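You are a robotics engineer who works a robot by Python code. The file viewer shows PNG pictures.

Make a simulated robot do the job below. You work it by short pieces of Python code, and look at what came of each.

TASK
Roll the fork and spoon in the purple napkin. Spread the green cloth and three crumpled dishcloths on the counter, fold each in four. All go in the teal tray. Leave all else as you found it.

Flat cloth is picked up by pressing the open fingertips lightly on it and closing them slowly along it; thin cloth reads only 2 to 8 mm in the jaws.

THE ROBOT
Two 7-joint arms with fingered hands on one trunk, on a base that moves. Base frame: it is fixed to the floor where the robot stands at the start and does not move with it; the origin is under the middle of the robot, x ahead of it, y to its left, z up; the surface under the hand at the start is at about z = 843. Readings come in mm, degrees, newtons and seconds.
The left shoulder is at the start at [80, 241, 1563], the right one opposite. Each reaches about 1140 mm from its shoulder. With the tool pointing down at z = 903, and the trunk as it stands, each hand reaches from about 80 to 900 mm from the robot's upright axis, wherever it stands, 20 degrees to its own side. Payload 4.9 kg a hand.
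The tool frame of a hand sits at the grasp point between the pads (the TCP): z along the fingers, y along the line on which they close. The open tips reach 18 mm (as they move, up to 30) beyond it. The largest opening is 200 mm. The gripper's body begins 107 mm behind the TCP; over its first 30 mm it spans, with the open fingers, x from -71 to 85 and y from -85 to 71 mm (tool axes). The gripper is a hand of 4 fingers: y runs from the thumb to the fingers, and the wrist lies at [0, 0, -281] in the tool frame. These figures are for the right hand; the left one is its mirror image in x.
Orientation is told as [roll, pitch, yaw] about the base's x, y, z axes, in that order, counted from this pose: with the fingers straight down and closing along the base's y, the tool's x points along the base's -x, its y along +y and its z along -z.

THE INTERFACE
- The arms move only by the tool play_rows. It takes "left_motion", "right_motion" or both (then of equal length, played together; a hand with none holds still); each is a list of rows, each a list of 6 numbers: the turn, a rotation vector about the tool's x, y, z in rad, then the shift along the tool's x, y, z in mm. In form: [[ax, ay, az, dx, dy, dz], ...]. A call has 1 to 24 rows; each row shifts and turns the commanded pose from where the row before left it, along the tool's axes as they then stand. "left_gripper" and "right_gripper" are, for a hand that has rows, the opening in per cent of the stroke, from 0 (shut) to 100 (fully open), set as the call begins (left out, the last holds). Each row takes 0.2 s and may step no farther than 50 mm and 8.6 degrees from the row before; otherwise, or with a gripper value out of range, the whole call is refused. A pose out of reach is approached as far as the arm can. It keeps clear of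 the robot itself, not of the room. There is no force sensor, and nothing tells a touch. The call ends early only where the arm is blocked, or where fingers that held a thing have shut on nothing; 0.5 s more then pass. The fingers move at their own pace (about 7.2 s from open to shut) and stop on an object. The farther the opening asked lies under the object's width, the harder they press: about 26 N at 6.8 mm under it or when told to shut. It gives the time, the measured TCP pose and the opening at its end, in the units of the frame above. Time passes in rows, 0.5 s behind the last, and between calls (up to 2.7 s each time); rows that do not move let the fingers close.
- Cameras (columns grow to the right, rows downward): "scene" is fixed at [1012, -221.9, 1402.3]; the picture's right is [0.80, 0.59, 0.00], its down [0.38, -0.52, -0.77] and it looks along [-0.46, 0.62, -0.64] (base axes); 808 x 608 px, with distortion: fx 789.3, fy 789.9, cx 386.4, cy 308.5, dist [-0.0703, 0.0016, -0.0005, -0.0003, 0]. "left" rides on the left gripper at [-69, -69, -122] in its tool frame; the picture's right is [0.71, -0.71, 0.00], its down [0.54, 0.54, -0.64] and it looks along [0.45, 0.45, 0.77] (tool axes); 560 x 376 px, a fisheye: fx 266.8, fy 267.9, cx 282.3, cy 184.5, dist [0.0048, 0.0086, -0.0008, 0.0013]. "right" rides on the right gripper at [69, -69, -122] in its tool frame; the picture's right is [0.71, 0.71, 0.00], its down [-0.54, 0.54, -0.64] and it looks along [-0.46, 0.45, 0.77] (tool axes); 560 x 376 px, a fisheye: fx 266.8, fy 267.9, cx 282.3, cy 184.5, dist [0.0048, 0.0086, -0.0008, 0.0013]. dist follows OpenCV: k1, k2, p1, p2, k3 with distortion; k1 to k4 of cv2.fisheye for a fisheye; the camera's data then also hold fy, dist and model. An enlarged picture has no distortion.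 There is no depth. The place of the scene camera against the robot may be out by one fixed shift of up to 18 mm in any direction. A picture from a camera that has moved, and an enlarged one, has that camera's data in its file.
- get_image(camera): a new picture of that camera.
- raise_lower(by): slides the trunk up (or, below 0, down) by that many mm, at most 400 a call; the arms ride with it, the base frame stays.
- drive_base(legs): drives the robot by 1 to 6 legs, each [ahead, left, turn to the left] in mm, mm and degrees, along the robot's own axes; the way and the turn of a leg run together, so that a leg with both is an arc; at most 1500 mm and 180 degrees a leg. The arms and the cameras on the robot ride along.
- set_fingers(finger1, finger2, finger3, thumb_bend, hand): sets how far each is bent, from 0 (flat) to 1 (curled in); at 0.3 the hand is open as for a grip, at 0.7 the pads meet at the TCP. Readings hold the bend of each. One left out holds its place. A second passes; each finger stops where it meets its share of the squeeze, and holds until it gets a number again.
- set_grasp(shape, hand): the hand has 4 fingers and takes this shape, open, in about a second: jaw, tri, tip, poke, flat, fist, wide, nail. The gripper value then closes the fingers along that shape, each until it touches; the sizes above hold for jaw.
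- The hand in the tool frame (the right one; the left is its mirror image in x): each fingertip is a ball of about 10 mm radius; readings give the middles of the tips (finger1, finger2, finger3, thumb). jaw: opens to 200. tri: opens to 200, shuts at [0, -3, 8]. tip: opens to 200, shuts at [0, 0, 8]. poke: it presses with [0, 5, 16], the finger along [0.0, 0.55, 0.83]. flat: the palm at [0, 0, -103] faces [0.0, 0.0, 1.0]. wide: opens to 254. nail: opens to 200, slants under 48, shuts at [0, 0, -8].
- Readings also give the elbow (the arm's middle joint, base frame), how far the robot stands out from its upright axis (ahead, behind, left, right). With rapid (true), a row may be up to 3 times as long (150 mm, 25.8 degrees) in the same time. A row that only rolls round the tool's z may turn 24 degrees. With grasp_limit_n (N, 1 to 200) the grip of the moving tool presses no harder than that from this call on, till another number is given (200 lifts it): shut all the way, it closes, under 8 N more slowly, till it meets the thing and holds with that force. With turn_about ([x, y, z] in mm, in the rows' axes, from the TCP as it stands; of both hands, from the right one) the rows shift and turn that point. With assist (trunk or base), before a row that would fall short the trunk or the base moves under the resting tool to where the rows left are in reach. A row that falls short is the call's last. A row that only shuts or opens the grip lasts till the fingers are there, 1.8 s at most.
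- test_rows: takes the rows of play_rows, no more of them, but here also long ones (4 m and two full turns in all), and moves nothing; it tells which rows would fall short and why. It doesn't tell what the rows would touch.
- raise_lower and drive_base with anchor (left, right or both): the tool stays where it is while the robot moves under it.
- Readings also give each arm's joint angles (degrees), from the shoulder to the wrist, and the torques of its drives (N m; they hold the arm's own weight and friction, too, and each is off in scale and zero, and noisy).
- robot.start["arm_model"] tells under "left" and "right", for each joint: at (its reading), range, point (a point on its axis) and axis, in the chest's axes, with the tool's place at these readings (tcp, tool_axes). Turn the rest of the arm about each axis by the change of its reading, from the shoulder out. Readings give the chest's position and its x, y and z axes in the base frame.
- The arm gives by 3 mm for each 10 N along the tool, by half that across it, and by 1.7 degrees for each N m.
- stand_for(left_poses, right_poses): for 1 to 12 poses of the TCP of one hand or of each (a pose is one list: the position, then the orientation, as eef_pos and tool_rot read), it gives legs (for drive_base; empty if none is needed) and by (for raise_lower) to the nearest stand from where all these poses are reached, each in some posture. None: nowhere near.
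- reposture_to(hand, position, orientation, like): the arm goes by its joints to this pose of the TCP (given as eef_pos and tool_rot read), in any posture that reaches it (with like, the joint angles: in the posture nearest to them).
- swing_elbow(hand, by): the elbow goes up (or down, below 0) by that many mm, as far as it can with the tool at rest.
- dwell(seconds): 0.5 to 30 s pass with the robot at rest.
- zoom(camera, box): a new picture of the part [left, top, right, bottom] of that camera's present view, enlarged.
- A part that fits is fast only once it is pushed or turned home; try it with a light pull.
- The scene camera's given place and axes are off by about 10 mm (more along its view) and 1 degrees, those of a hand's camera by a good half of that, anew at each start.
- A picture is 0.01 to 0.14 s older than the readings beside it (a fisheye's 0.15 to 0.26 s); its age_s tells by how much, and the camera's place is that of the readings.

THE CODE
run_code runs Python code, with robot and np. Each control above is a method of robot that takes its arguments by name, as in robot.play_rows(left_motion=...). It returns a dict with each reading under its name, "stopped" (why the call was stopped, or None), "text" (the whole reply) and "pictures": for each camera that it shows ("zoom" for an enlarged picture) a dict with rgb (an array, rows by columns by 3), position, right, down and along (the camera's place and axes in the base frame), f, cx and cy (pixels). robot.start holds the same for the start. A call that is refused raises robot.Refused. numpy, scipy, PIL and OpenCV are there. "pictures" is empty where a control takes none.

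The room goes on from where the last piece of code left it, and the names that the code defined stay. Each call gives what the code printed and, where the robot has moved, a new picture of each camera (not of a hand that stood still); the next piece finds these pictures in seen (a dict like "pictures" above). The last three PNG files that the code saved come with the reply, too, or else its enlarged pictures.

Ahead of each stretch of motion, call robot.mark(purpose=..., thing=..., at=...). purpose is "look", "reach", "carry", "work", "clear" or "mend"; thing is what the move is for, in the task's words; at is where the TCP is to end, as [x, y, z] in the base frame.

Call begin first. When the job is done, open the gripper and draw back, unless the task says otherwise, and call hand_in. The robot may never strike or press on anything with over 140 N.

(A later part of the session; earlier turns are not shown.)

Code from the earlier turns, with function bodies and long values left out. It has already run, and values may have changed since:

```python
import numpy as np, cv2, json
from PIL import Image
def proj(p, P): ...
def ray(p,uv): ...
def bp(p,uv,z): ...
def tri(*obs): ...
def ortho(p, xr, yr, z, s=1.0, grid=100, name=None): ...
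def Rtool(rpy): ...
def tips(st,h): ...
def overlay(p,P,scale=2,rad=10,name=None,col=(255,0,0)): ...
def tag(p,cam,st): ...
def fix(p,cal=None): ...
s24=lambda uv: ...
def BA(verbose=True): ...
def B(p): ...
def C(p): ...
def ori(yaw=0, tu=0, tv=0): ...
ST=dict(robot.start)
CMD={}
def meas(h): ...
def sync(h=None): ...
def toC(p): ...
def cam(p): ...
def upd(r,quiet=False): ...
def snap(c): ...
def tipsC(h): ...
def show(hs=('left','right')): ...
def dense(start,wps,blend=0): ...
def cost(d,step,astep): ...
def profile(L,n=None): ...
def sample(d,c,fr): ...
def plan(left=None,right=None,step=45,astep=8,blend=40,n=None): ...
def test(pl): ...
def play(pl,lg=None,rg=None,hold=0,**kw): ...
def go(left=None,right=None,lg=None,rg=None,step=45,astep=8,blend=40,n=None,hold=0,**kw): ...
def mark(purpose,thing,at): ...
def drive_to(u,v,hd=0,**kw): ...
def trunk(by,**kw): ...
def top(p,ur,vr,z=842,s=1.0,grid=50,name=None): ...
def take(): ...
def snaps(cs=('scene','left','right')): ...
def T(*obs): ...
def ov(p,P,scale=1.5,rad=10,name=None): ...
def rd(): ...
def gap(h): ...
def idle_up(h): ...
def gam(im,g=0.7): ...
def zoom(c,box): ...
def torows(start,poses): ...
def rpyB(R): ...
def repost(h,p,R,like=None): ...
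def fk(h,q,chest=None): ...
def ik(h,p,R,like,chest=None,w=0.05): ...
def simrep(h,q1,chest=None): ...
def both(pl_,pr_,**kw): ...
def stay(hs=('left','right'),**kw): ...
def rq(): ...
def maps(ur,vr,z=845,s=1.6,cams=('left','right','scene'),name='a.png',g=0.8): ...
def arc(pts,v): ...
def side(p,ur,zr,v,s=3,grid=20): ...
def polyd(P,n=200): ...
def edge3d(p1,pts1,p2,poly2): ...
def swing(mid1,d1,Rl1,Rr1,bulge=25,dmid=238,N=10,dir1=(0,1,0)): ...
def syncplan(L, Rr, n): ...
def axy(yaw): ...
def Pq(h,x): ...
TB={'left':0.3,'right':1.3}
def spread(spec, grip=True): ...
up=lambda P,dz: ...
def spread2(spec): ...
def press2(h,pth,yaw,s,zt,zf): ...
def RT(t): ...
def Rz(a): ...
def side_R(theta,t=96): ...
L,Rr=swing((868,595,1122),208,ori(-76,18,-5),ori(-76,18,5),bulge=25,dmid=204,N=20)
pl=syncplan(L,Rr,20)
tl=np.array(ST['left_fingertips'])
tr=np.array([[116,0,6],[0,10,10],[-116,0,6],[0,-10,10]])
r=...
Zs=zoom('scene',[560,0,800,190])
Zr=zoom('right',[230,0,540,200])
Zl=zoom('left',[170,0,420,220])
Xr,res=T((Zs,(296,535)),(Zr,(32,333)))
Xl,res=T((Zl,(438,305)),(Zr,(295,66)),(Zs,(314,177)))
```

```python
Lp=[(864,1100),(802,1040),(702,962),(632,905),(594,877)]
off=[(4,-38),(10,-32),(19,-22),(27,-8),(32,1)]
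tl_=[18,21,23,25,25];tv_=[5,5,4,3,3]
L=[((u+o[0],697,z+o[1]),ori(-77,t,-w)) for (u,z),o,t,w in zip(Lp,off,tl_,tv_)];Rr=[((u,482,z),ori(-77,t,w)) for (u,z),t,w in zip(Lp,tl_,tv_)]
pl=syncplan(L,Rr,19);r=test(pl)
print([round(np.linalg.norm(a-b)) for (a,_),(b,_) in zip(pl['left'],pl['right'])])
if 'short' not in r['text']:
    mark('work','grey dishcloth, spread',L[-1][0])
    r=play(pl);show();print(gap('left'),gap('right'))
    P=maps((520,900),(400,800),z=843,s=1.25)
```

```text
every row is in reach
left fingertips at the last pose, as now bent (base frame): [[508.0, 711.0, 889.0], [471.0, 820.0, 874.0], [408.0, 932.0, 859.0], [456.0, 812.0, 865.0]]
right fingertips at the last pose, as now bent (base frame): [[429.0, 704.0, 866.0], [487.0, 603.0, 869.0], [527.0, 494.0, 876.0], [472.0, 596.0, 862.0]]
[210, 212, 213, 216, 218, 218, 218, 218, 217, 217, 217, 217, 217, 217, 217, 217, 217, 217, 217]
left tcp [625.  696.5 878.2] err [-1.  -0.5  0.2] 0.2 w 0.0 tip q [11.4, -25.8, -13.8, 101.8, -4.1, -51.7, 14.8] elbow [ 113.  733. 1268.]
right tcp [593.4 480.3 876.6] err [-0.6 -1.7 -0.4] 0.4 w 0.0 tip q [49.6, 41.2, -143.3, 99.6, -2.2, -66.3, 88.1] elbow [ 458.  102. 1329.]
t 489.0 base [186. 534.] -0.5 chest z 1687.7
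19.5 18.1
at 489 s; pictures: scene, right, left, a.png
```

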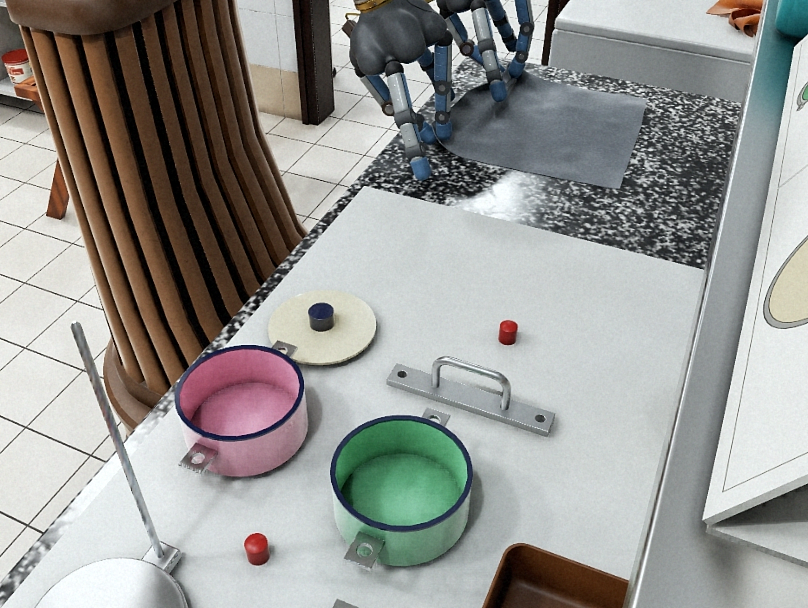

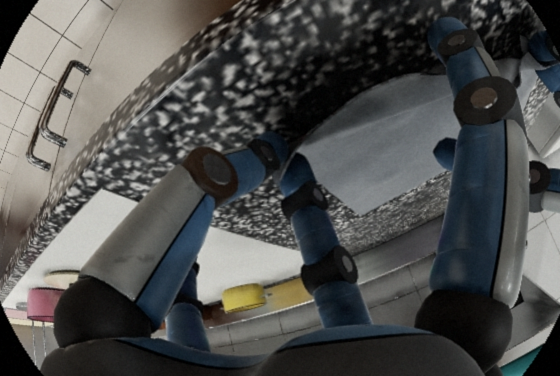

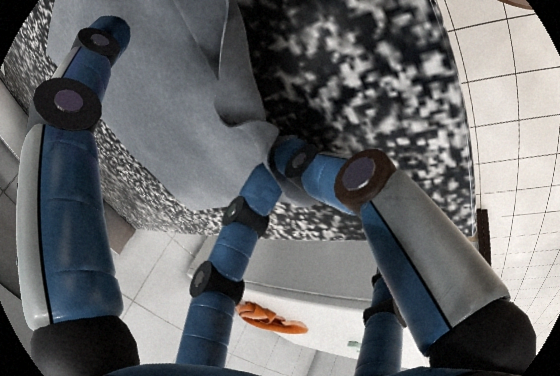

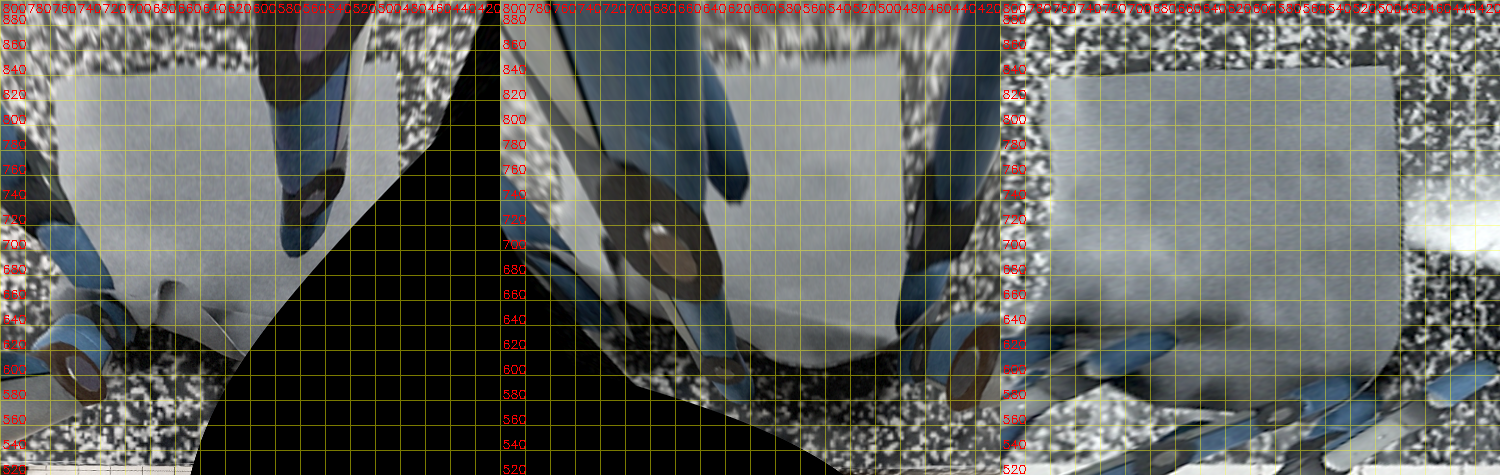

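```python
r=go(left=[((622,716,874),ori(-77,22,-1))],right=[((588,489,873),ori(-77,22,1))],n=3);print(gap('left'),gap('right'))
mark('clear','grey dishcloth',(680,720,930))
r=go(left=[((612,719,875),ori(-77,22,-1))],right=[((578,487,875),ori(-77,22,1))],lg=15,rg=15,n=3)
r=go(left=[((610,722,905),ori(-80,14)),((640,735,950),ori(-95,6))],right=[((576,484,905),ori(-74,14)),((625,470,950),ori(-55,6))],step=22,blend=20);show()
P=maps((520,900),(400,800),z=843,s=1.25)
Zs=zoom('scene',[410,50,670,210]);Image.fromarray(gam(Zs['rgb'],0.7)).save('b.png')
```

```text
19.5 18.1
left tcp [638.9 734.4 950.4] err [-1.1 -0.6  0.4] 0.2 w 30.0 tip q [8.1, -15.0, -11.1, 108.5, -3.2, -87.4, -2.3] elbow [ 192.  755. 1245.]
right tcp [625.4 469.4 949.1] err [ 0.4 -0.6 -0.9] 0.2 w 31.2 tip q [38.8, 54.5, -130.1, 104.8, 35.2, -69.2, 55.8] elbow [ 556.   97. 1406.]
t 493.7 base [186. 534.] -0.5 chest z 1687.5
at 494 s; pictures: scene, right, left, a.png, b.png
```

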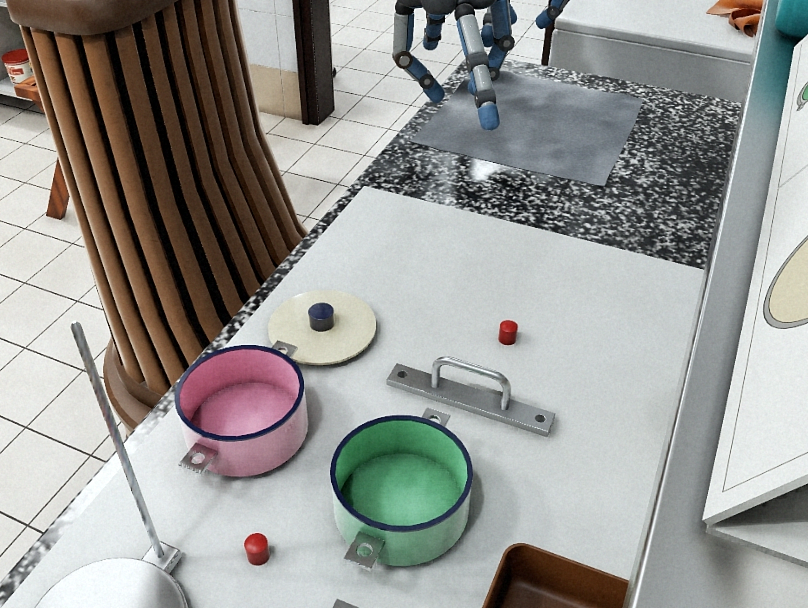

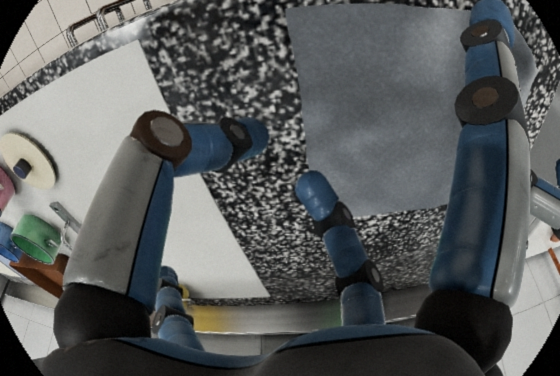

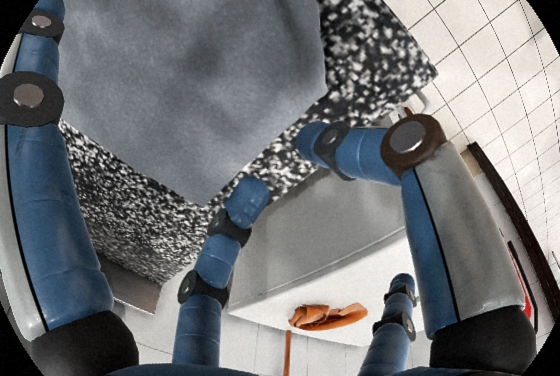

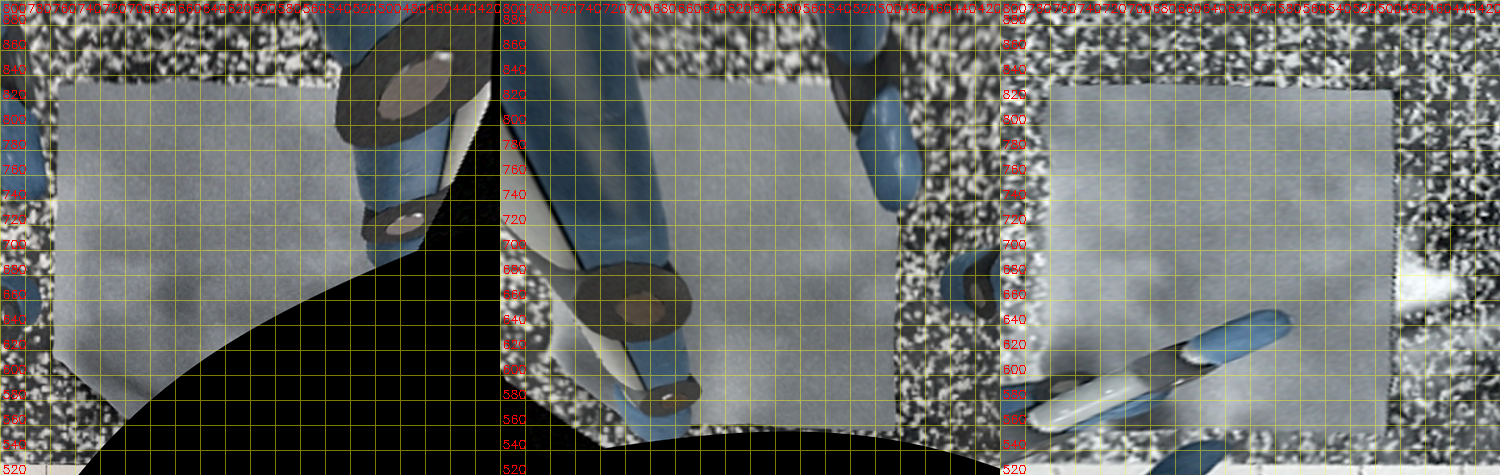

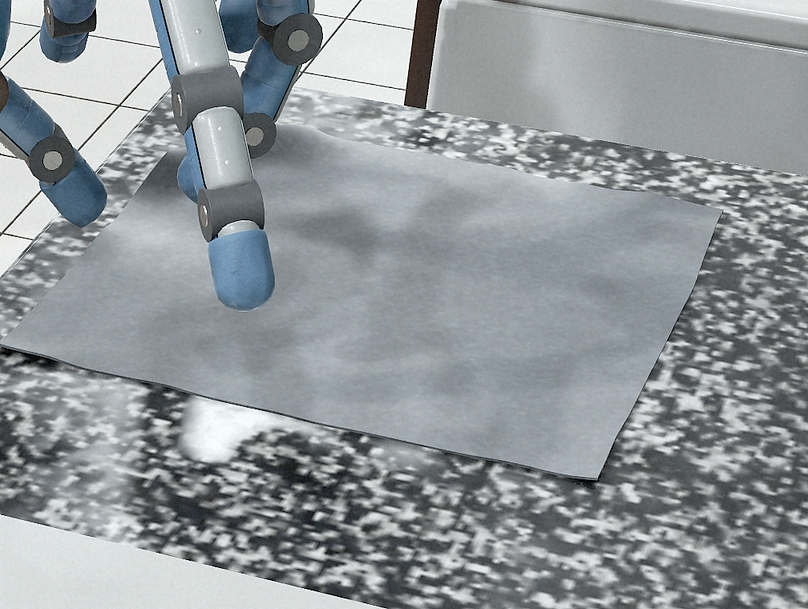

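```python
ZO={'left':np.array([0.6,0.3,0.0]),'right':np.array([0.2,0.0,0.3])}
def pinchpose(h,c,yaw,zt,dz=0,s=52):
    a=axy(yaw);t=np.degrees(np.arcsin(dz/s))+TB[h]*abs(a[0]);R=ori(yaw,t*a[0],t*a[1]);return (Pq(h,np.array([c[0],c[1],zt])-8*R[:,2]),R)
Sl=pinchpose('left',(696,735),-80,849.3);Sr=pinchpose('right',(693,506),-80,849.3)
mark('work','grey dishcloth, first fold',Sl[0])
r=go(left=[up(Sl,35),Sl],right=[up(Sr,35),Sr],lg=16,rg=16,step=22,blend=25);print(tipsC('left')[[1,3]],tipsC('right')[[1,3]])
r=stay(lg=0,rg=0,grasp_limit_n=12);print(gap('left'),gap('right'))
Zs=zoom('scene',[410,50,670,210]);Image.fromarray(gam(Zs['rgb'],0.7)).save('a.png')
if min(gap('left'),gap('right'))>17:
    r=go(left=[((700,736,1003),ori(-80,3))],right=[((697,505,1003),ori(-80,3))],step=22);print(gap('left'),gap('right'))
    Zs=zoom('scene',[440,0,660,160]);Image.fromarray(gam(Zs['rgb'],0.6)).save('b.png')
```

```text
[[719.70163344 739.73382757 851.53014809]
 [670.55487259 730.53622389 850.46714075]] [[717.78368943 510.11279731 852.03924338]
 [669.61370052 501.05391301 852.3838927 ]]
18.4 19.5
17.6 17.9
at 500 s; pictures: scene, right, left, a.png, b.png
```

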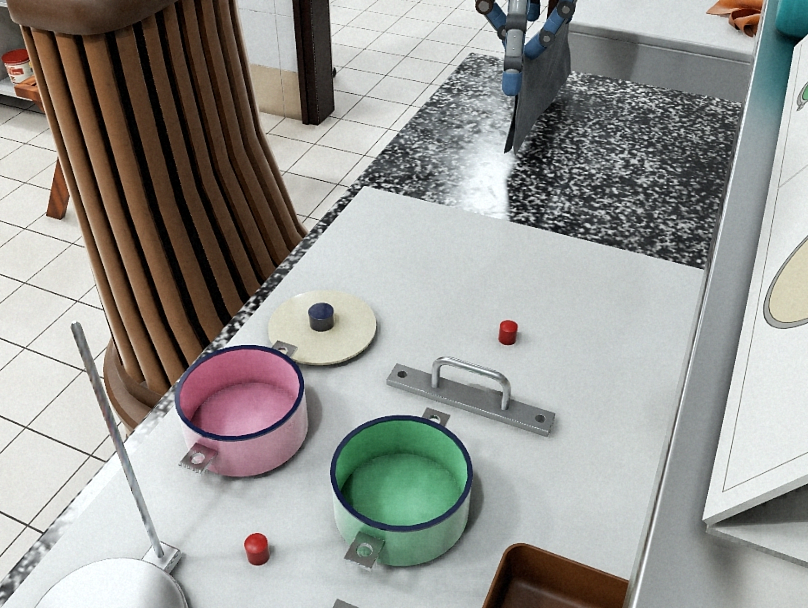

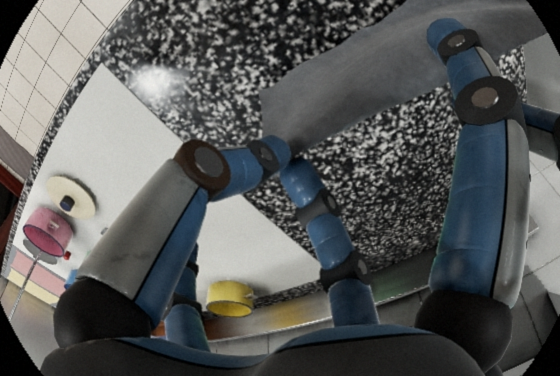

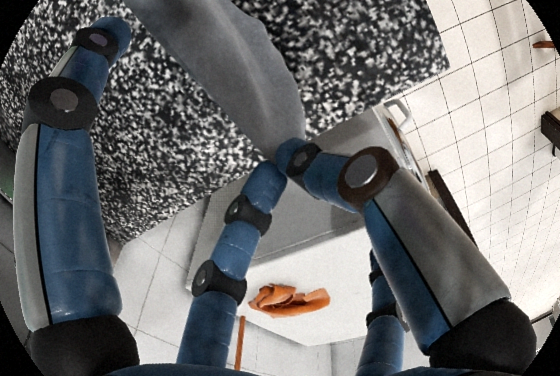

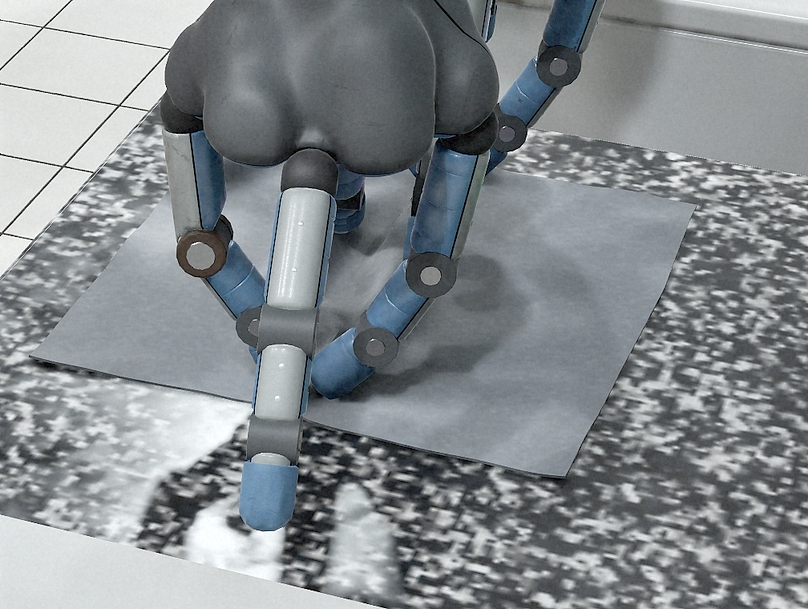

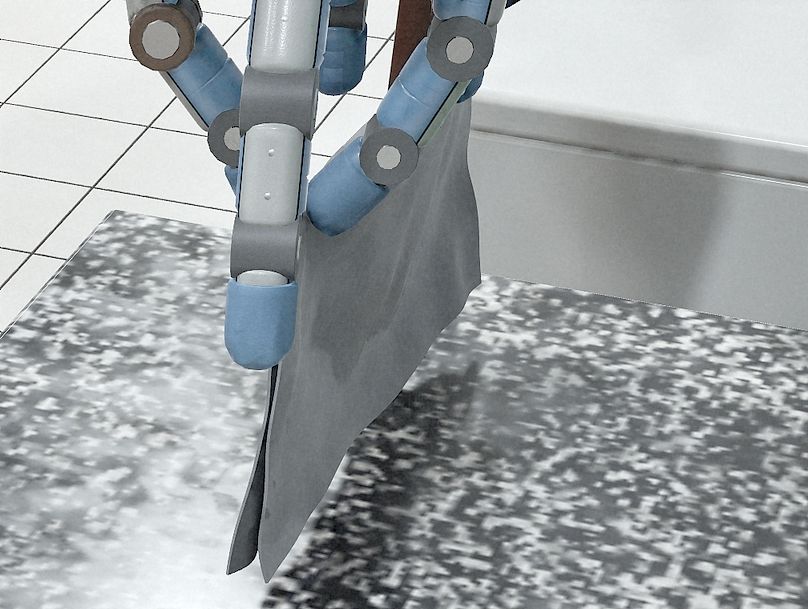

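```python
Zl=zoom('left',[190,0,350,160]);Zr=zoom('right',[400,0,560,110])
Image.fromarray(gam(np.hstack([Zl['rgb'],Zr['rgb']]),0.6)).save('a.png')
print(proj(cam(Zl),np.array([[700,757,860.],[700,757,915],[700,702,860],[700,757,990]])))
```

```text
[[368.26638742 389.64861229]
 [369.1789879  466.23014717]
 [275.70265062 253.48617647]
 [371.14299246 631.04102247]]
at 501 s; pictures: a.png
```

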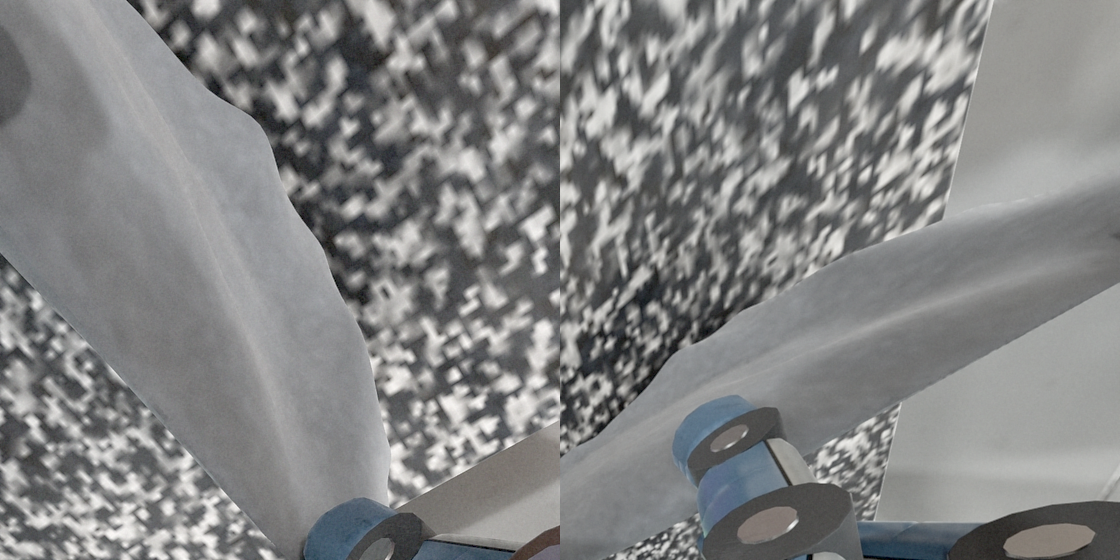

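```python
Zs=zoom('scene',[530,20,610,100]);Image.fromarray(gam(Zs['rgb'],0.5)).save('a.png')
Zs0=zoom('scene',[440,0,660,160])
for z in (855,865,875,890): print(z,np.round(bp(cam(Zs0),(476,288),z)),np.round(bp(cam(Zl),(255,120),z)),np.round(bp(cam(Zl),(330,270),z+20)),np.round(bp(cam(Zl),(388,450),z+50)))
print(bp(cam(Zs0),(266,583),862),bp(cam(Zs0),(228,573),862))
Zr2=zoom('right',[240,60,340,160]);Image.fromarray(gam(Zr2['rgb'],0.5)).save('b.png')
```

```text
855 [713. 773. 855.] [684. 670. 855.] [686. 713. 875.] [695. 760. 905.]
865 [717. 751. 865.] [682. 670. 865.] [684. 711. 885.] [692. 756. 915.]
875 [721. 729. 875.] [681. 670. 875.] [682. 708. 895.] [690. 751. 925.]
890 [727. 696. 890.] [678. 669. 890.] [679. 705. 910.] [686. 744. 940.]
[706.4 481.2 862. ] [691.4 482.5 862. ]
at 501 s; pictures: a.png, b.png
```

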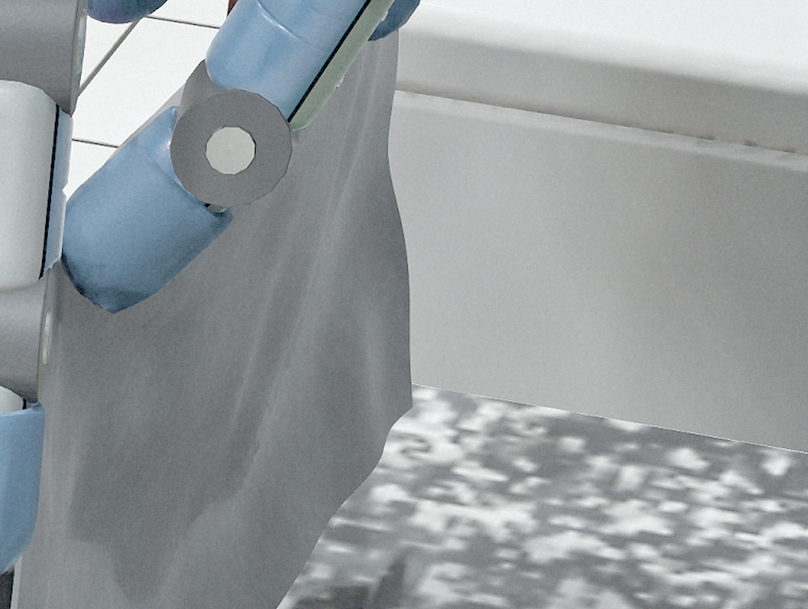

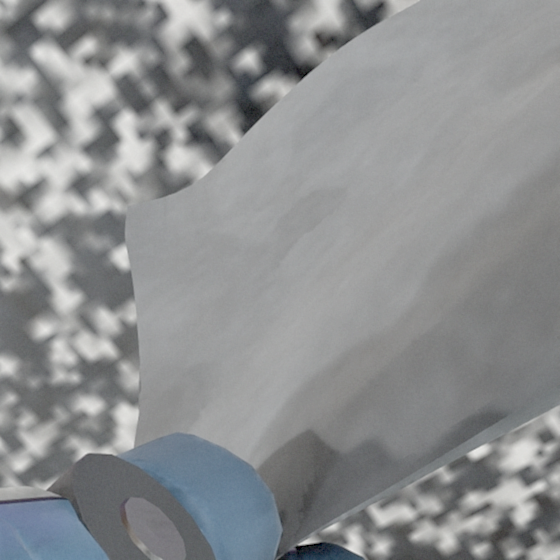

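```python
E=edge3d(Zl,[(200,82),(255,120),(280,185),(325,255),(350,315),(372,365),(380,410),(390,465)],Zr,[(60,415),(120,350),(185,310),(260,268),(300,252),(385,222),(470,200),(520,190),(560,175)])
print(proj(cam(Zr),np.array([[700,757,860.],[690,757,915],[690,702,860],[717,751,865]])))
ov_=Zl['rgb'].astype(float);ov_=np.clip((ov_-40)*3,0,255).astype(np.uint8);o2=np.clip((Zr['rgb'].astype(float)-40)*3,0,255).astype(np.uint8)
Image.fromarray(np.hstack([ov_,o2])).save('a.png')
```

```text
(200, 82) [690.2 654.5 861.6] [0.1 0.1]
(255, 120) [ 656.8  665.  1016.1] [0. 0.]
(280, 185) [ 659.9  672.5 1007.2] [0. 0.]
(325, 255) [668.  691.  963.6] [0. 0.]
(350, 315) [688.3 727.7 873.4] [0.1 0.1]
(372, 365) [696.7 753.3 850.1] [0.6 0.6]
(380, 410) [699.8 764.5 863.4] [0.1 0.1]
(390, 465) [702.2 774.2 886.5] [0.1 0.1]
[[285.60615067 263.44147244]
 [419.94834198 195.30405912]
 [168.25008098 325.63503689]
 [275.8968709  310.30373615]]
at 501 s; pictures: a.png
```

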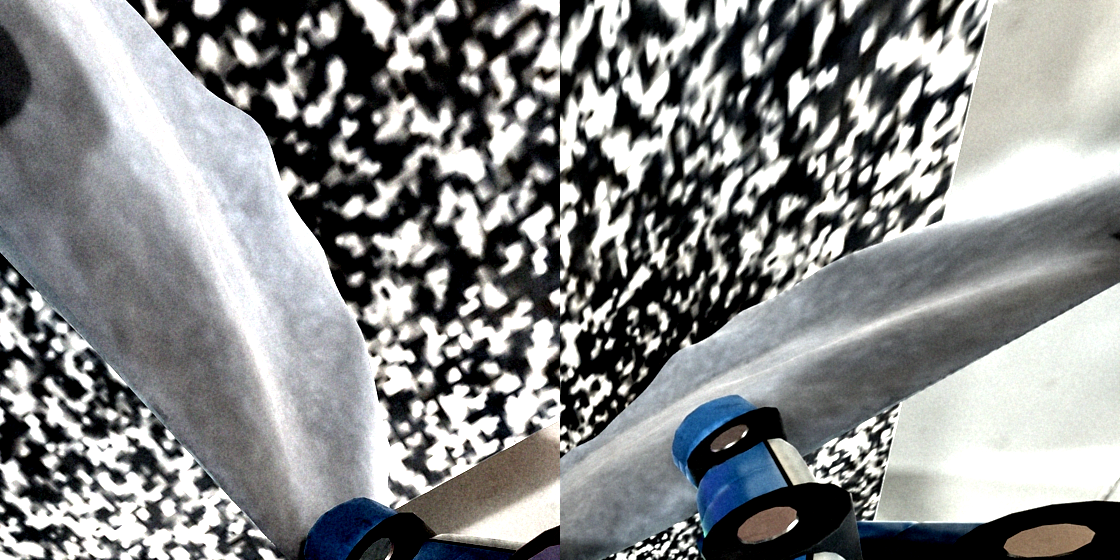

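```python
Lp=[(738,996,4),(742,980,5),(712,948,10),(662,905,16),(622,880,20),(592,871,22)]
L=[((u+3,736,z),ori(-80,t)) for u,z,t in Lp];Rr=[((u,505,z),ori(-80,t)) for u,z,t in Lp]
mark('work','grey dishcloth, first fold',L[-1][0])
r=go(left=L,right=Rr,step=22,blend=20);print(gap('left'),gap('right'))
r=go(left=[((581,736,873),None)],right=[((578,505,873),None)],lg=14,rg=14,n=2)
r=go(left=[((578,738,905),ori(-82,16)),((610,760,965),ori(-105,5))],right=[((575,503,905),ori(-78,16)),((600,480,965),ori(-50,5))],step=24,blend=20);show()
P=maps((540,800),(440,800),z=846,s=1.4)
Zs=zoom('scene',[410,50,620,200]);Image.fromarray(gam(Zs['rgb'],0.7)).save('b.png')
```

```text
18.3 18.9
left tcp [608.7 760.4 965.7] err [-1.3  0.4  0.7] 0.2 w 27.8 tip q [3.0, -18.1, -3.9, 113.3, -1.4, -90.1, -14.3] elbow [ 167.  766. 1250.]
right tcp [599.8 479.3 965. ] err [-0.2 -0.7  0. ] 0.4 w 27.2 tip q [35.2, 57.8, -132.1, 108.6, 36.7, -69.2, 57.4] elbow [ 579.  106. 1426.]
t 506.7 base [186. 534.] -0.5 chest z 1687.5
at 507 s; pictures: scene, right, left, a.png, b.png
```

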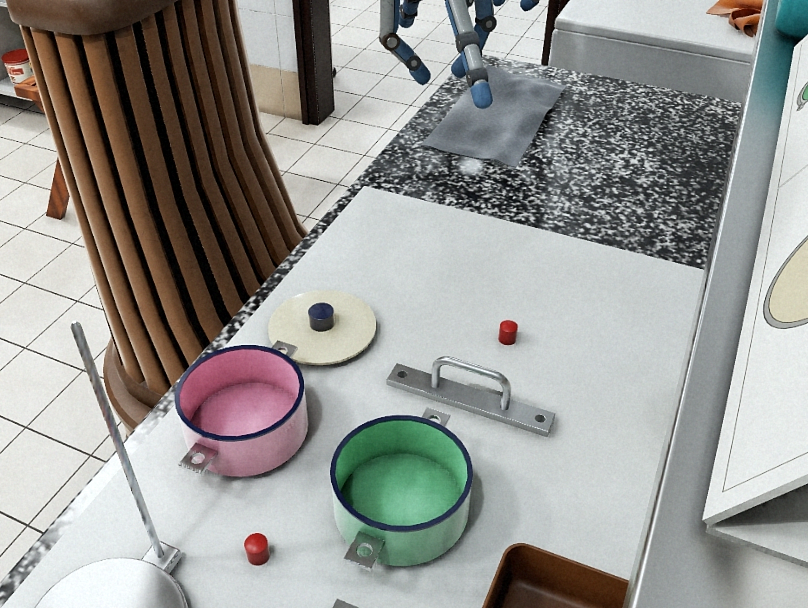

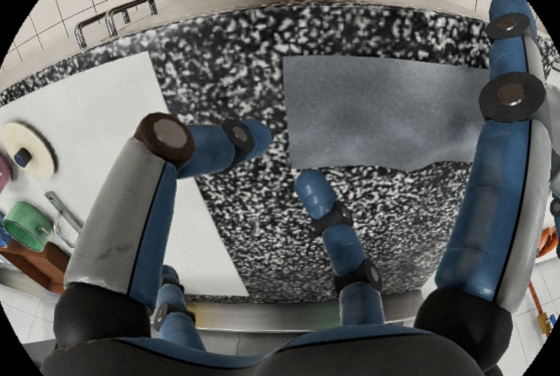

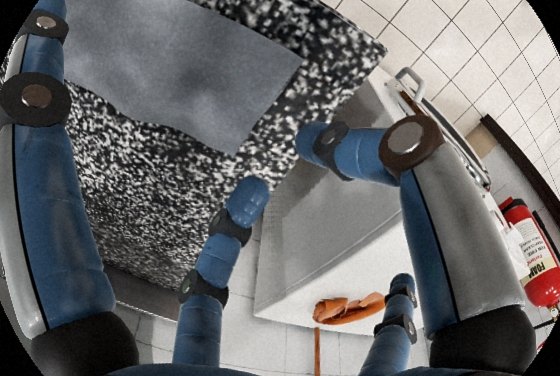

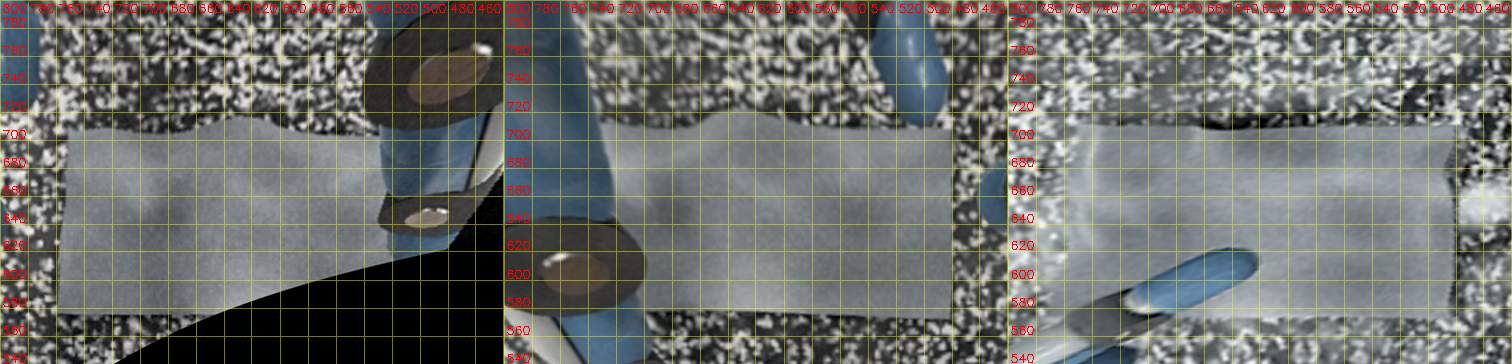

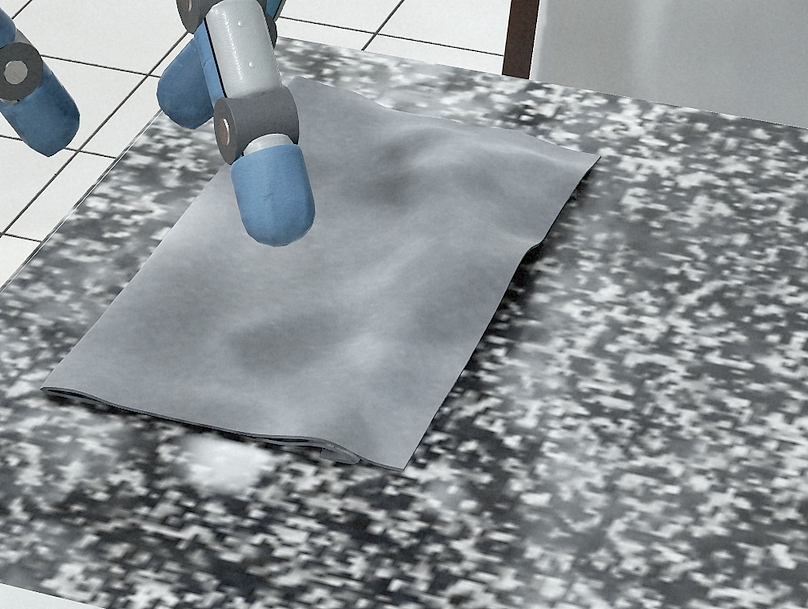

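```python
Z1=zoom('scene',[470,125,550,180]);Z2=zoom('scene',[505,65,585,125])
Image.fromarray(gam(Z1['rgb'],0.6)).save('a.png');Image.fromarray(gam(Z2['rgb'],0.6)).save('b.png')
```

```text
at 507 s; pictures: a.png, b.png
```

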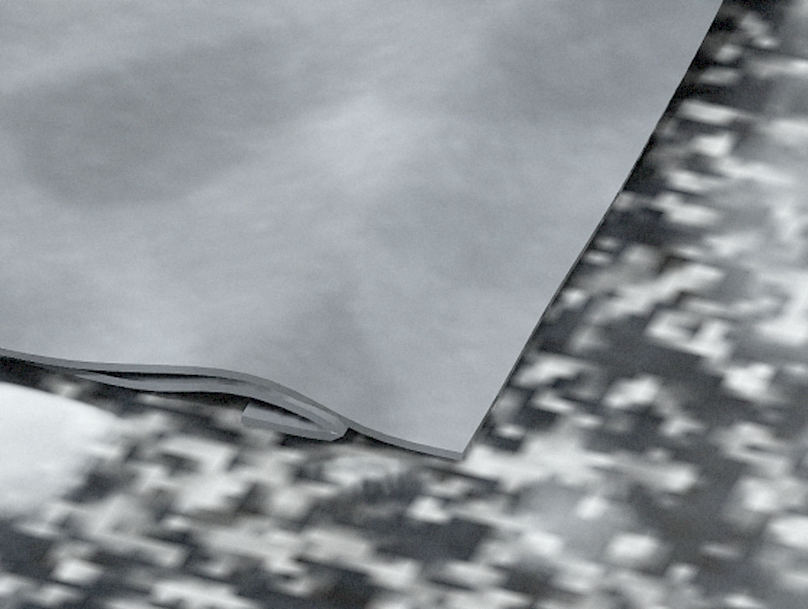

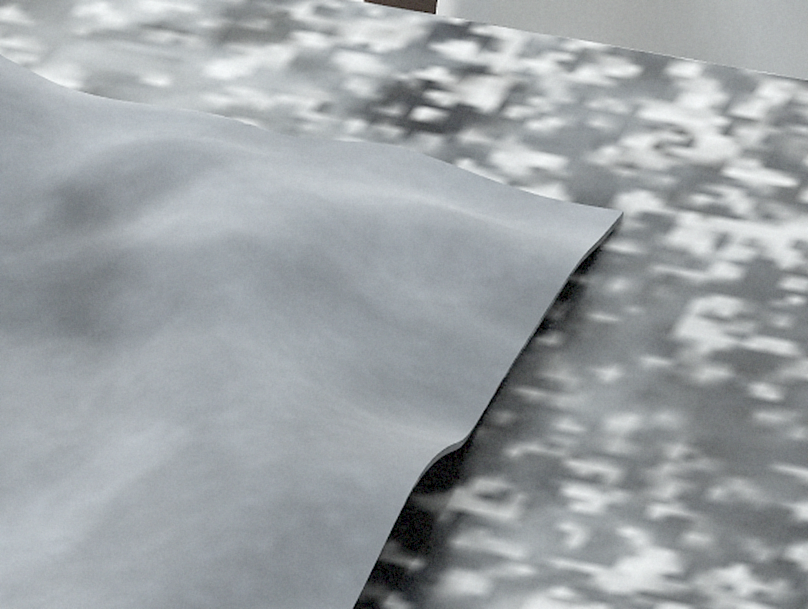

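```python
mark('reach','grey dishcloth, middle of the strip',(642,618,950))
pl=plan(left=[((660,860,975),ori(-150,3)),((710,915,960),ori(-190,0,-15))],right=[((615,530,965),ori(-25,3)),((640,600,955),ori(0,2))]);r=test(pl)
if 'short' not in r['text']:
    r=play(pl,rg=21);show()
    p=snap('left');q=proj(cam(p),np.array([[660,745,848.]]))[0];print(q)
    Zl=zoom('left',[q[0]-65,q[1]-55,q[0]+65,q[1]+55]);Image.fromarray(gam(Zl['rgb'],0.6)).save('a.png')
```

```text
every row is in reach
left fingertips at the last pose, as now bent (base frame): [[348.0, 1043.0, 966.0], [496.0, 1021.0, 959.0], [639.0, 1057.0, 980.0], [494.0, 1067.0, 947.0]]
right fingertips at the last pose, as now bent (base frame): [[352.0, 691.0, 962.0], [490.0, 747.0, 947.0], [636.0, 756.0, 973.0], [500.0, 700.0, 947.0]]
left tcp [709.4 915.1 960. ] err [-0.6  0.1  0. ] 0.1 w 27.8 tip q [6.4, 4.3, 21.1, 90.1, 11.9, -100.6, -125.7] elbow [ 336.  796. 1246.]
right tcp [640.1 600.2 954.7] err [ 0.1  0.2 -0.3] 0.2 w 40.8 tip q [9.4, 64.3, -127.1, 92.6, 54.9, -59.0, 12.5] elbow [ 658.  259. 1472.]
t 510.2 base [186. 534.] -0.5 chest z 1688.6
[187.21983929 154.24551509]
at 510 s; pictures: scene, right, left, a.png
```

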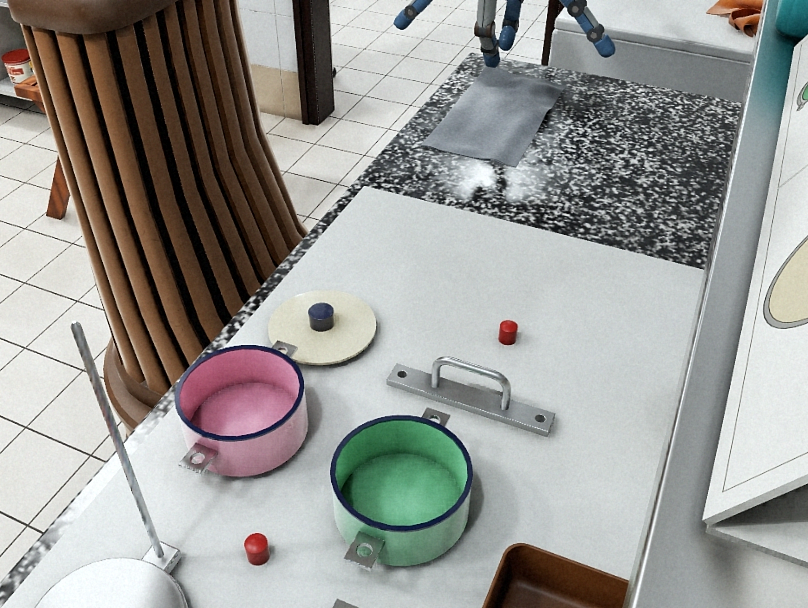

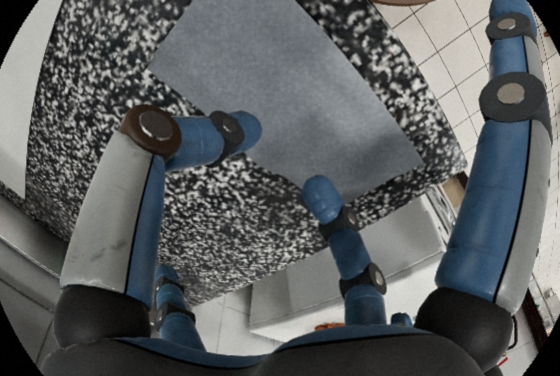

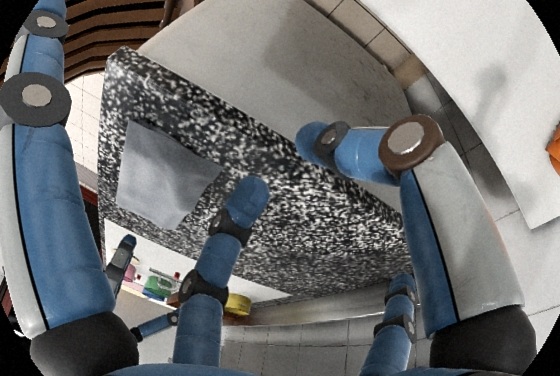

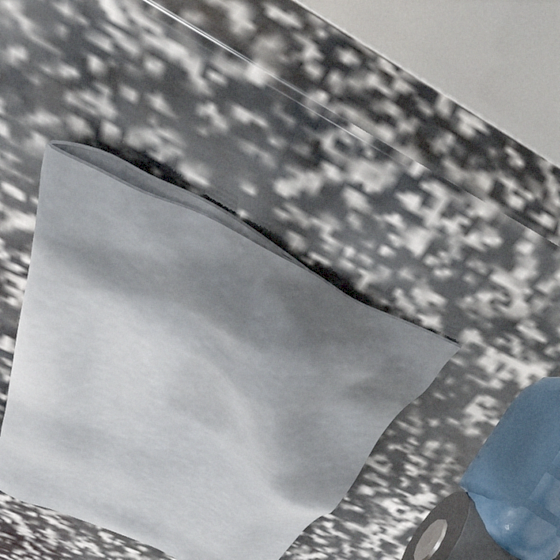

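```python
Zl=zoom('left',[165,135,230,190]);Image.fromarray(gam(cv2.resize(Zl['rgb'],None,fx=1.6,fy=1.6,interpolation=cv2.INTER_CUBIC),0.5)).save('a.png')
```

```text
at 510 s; pictures: a.png
```

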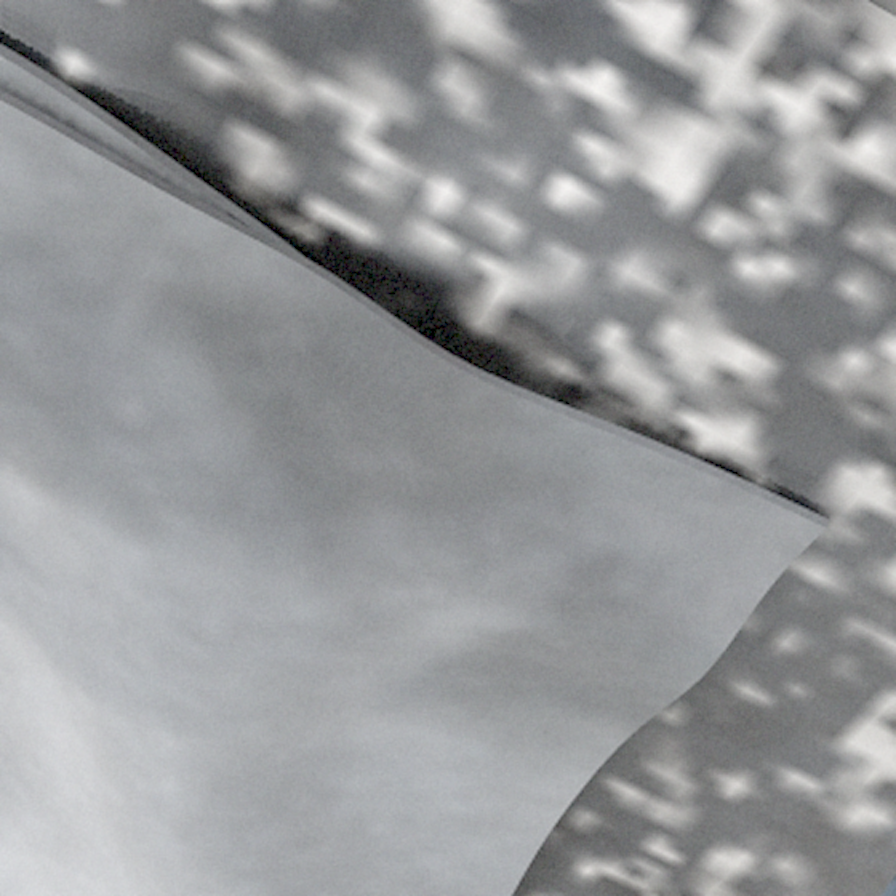

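```python
print(bp(cam(Zl),(828/1.6,520/1.6),843))
Sr=pinchpose('right',(681.5,725.5),-45,851,dz=-2.5,s=50)
mark('mend','grey dishcloth, top corner',Sr[0])
pl=plan(right=[up(Sr,50),Sr],left=[((715,945,1060),ori(-140,0,-30))],step=28,blend=30);r=test(pl)
if 'short' not in r['text']:
    r=play(pl,rg=15,lg=15);print(tipsC('right')[[1,3]])
    r=stay(['right'],rg=0,grasp_limit_n=12);print(gap('right'))
    if gap('right')>17:
        r=go(right=[((672,715,920),ori(-42,3)),((670,660,1060),ori(-25,10))],step=28);print(gap('right'))
```

```text
[709.8 751.2 843. ]
every row is in reach
left fingertips at the last pose, as now bent (base frame): [[399.0, 979.0, 1118.0], [512.0, 1060.0, 1063.0], [583.0, 1186.0, 1025.0], [475.0, 1085.0, 1044.0]]
right fingertips at the last pose, as now bent (base frame): [[385.0, 934.0, 872.0], [524.0, 881.0, 850.0], [631.0, 779.0, 872.0], [491.0, 829.0, 852.0]]
[[699.14716326 743.86905033 851.37307329]
 [664.18232268 708.58621935 853.01981588]]
19.2
19.2
at 517 s; pictures: scene, right, left
```

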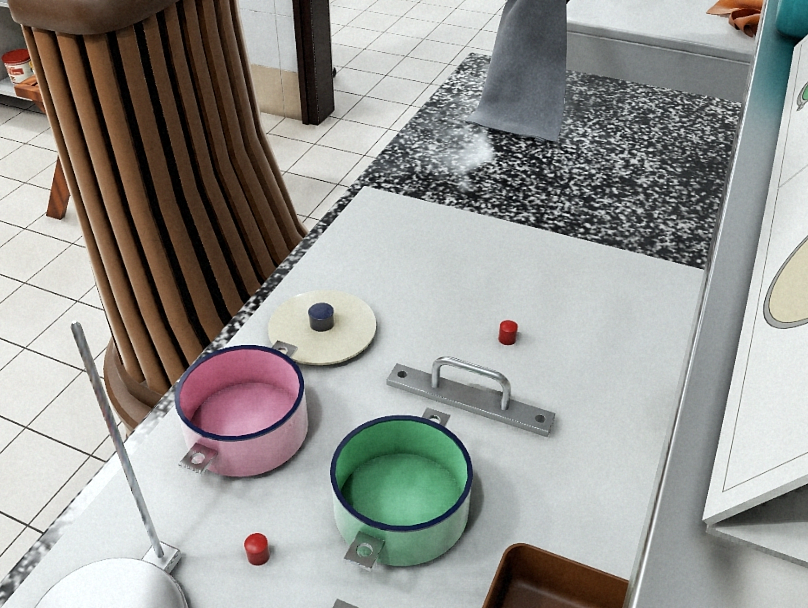

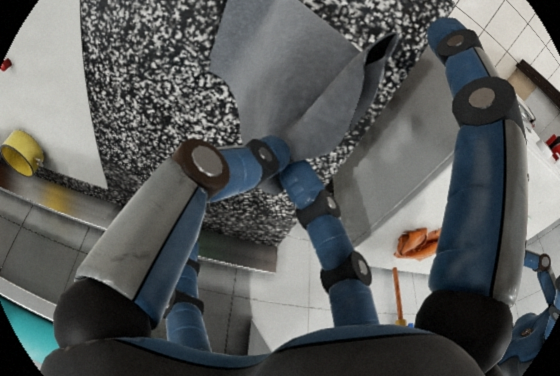

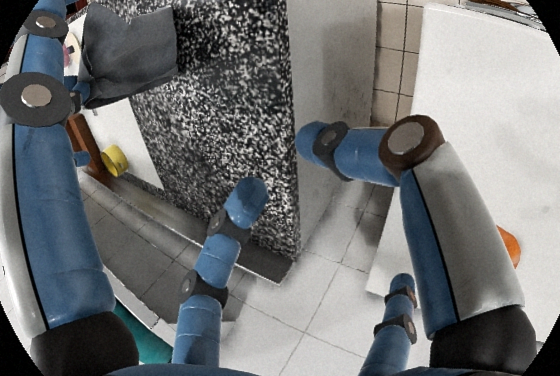

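```python
def side_L(theta,t=96): return Rz(theta+90)@ori(-90,0,-t)
pl=plan(right=[((710,580,1220),ori(-8,20)),((775,490,1292),ori(10,25))],left=[((720,830,1075),ori(-95,0,-70)),((712,680,1075),side_L(-68))],step=30,blend=60,n=17);r=test(pl)
if 'short' not in r['text']:
    r=play(pl);show();print(gap('right'))
```

```text
every row is in reach
left fingertips at the last pose, as now bent (base frame): [[530.0, 840.0, 1219.0], [572.0, 825.0, 1077.0], [548.0, 815.0, 929.0], [531.0, 797.0, 1076.0]]
right fingertips at the last pose, as now bent (base frame): [[556.0, 604.0, 1238.0], [650.0, 657.0, 1283.0], [749.0, 689.0, 1334.0], [656.0, 640.0, 1285.0]]
left tcp [ 710.5  678.9 1075.9] err [-1.5 -1.1  0.9] 0.3 w 28.5 tip q [55.9, -5.2, -25.9, 73.2, 90.4, -98.8, -20.9] elbow [ 279.  761. 1239.]
right tcp [ 774.3  488.7 1292.4] err [-0.7 -1.3  0.4] 0.3 w 0.0 tip q [26.8, 99.7, -117.2, 127.7, 54.2, -69.6, 11.3] elbow [ 678.  123. 1744.]
t 522.4 base [186. 534.] -0.5 chest z 1687.3
18.5
at 522 s; pictures: scene, right, left
```

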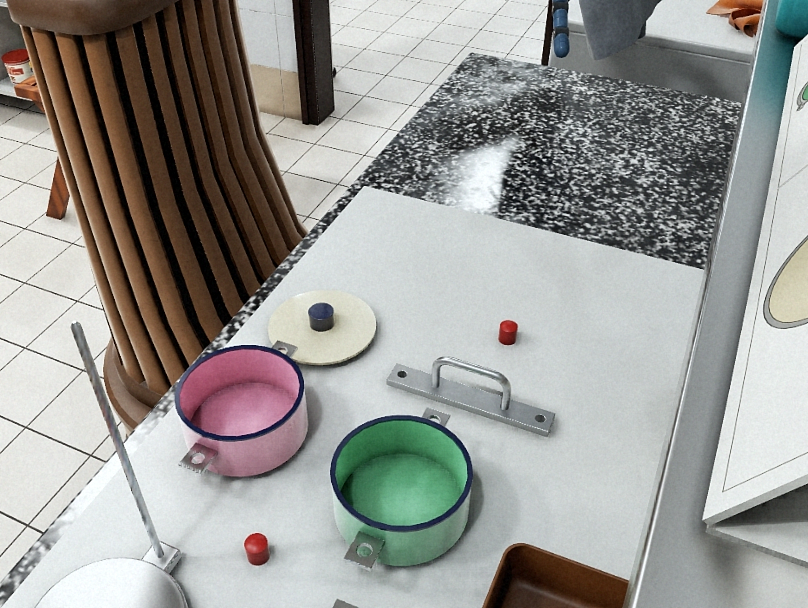

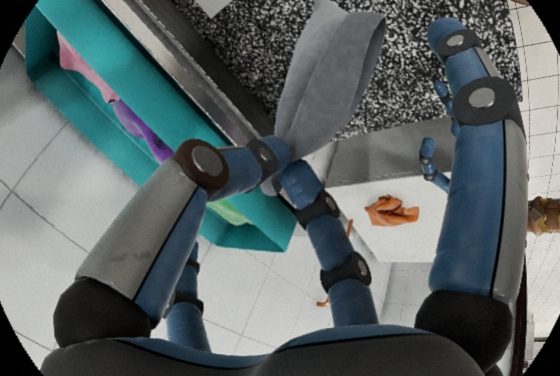

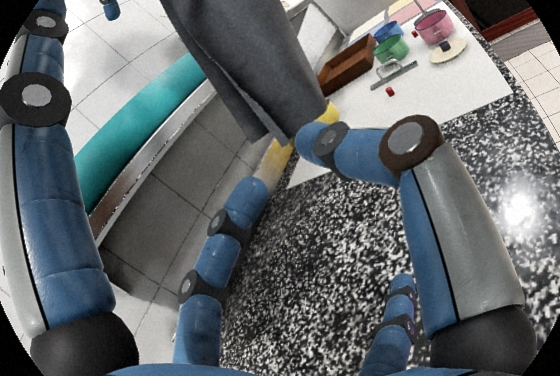

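```python
Zl=zoom('left',[150,0,350,170]);Zr=zoom('right',[240,0,420,190]);Zs=zoom('scene',[550,0,690,80])
Image.fromarray(gam(Zl['rgb'],0.5)).save('a.png');Image.fromarray(gam(Zr['rgb'],0.6)).save('b.png');Image.fromarray(gam(Zs['rgb'],0.6)).save('c.png')
```

```text
at 525 s; pictures: a.png, b.png, c.png
```

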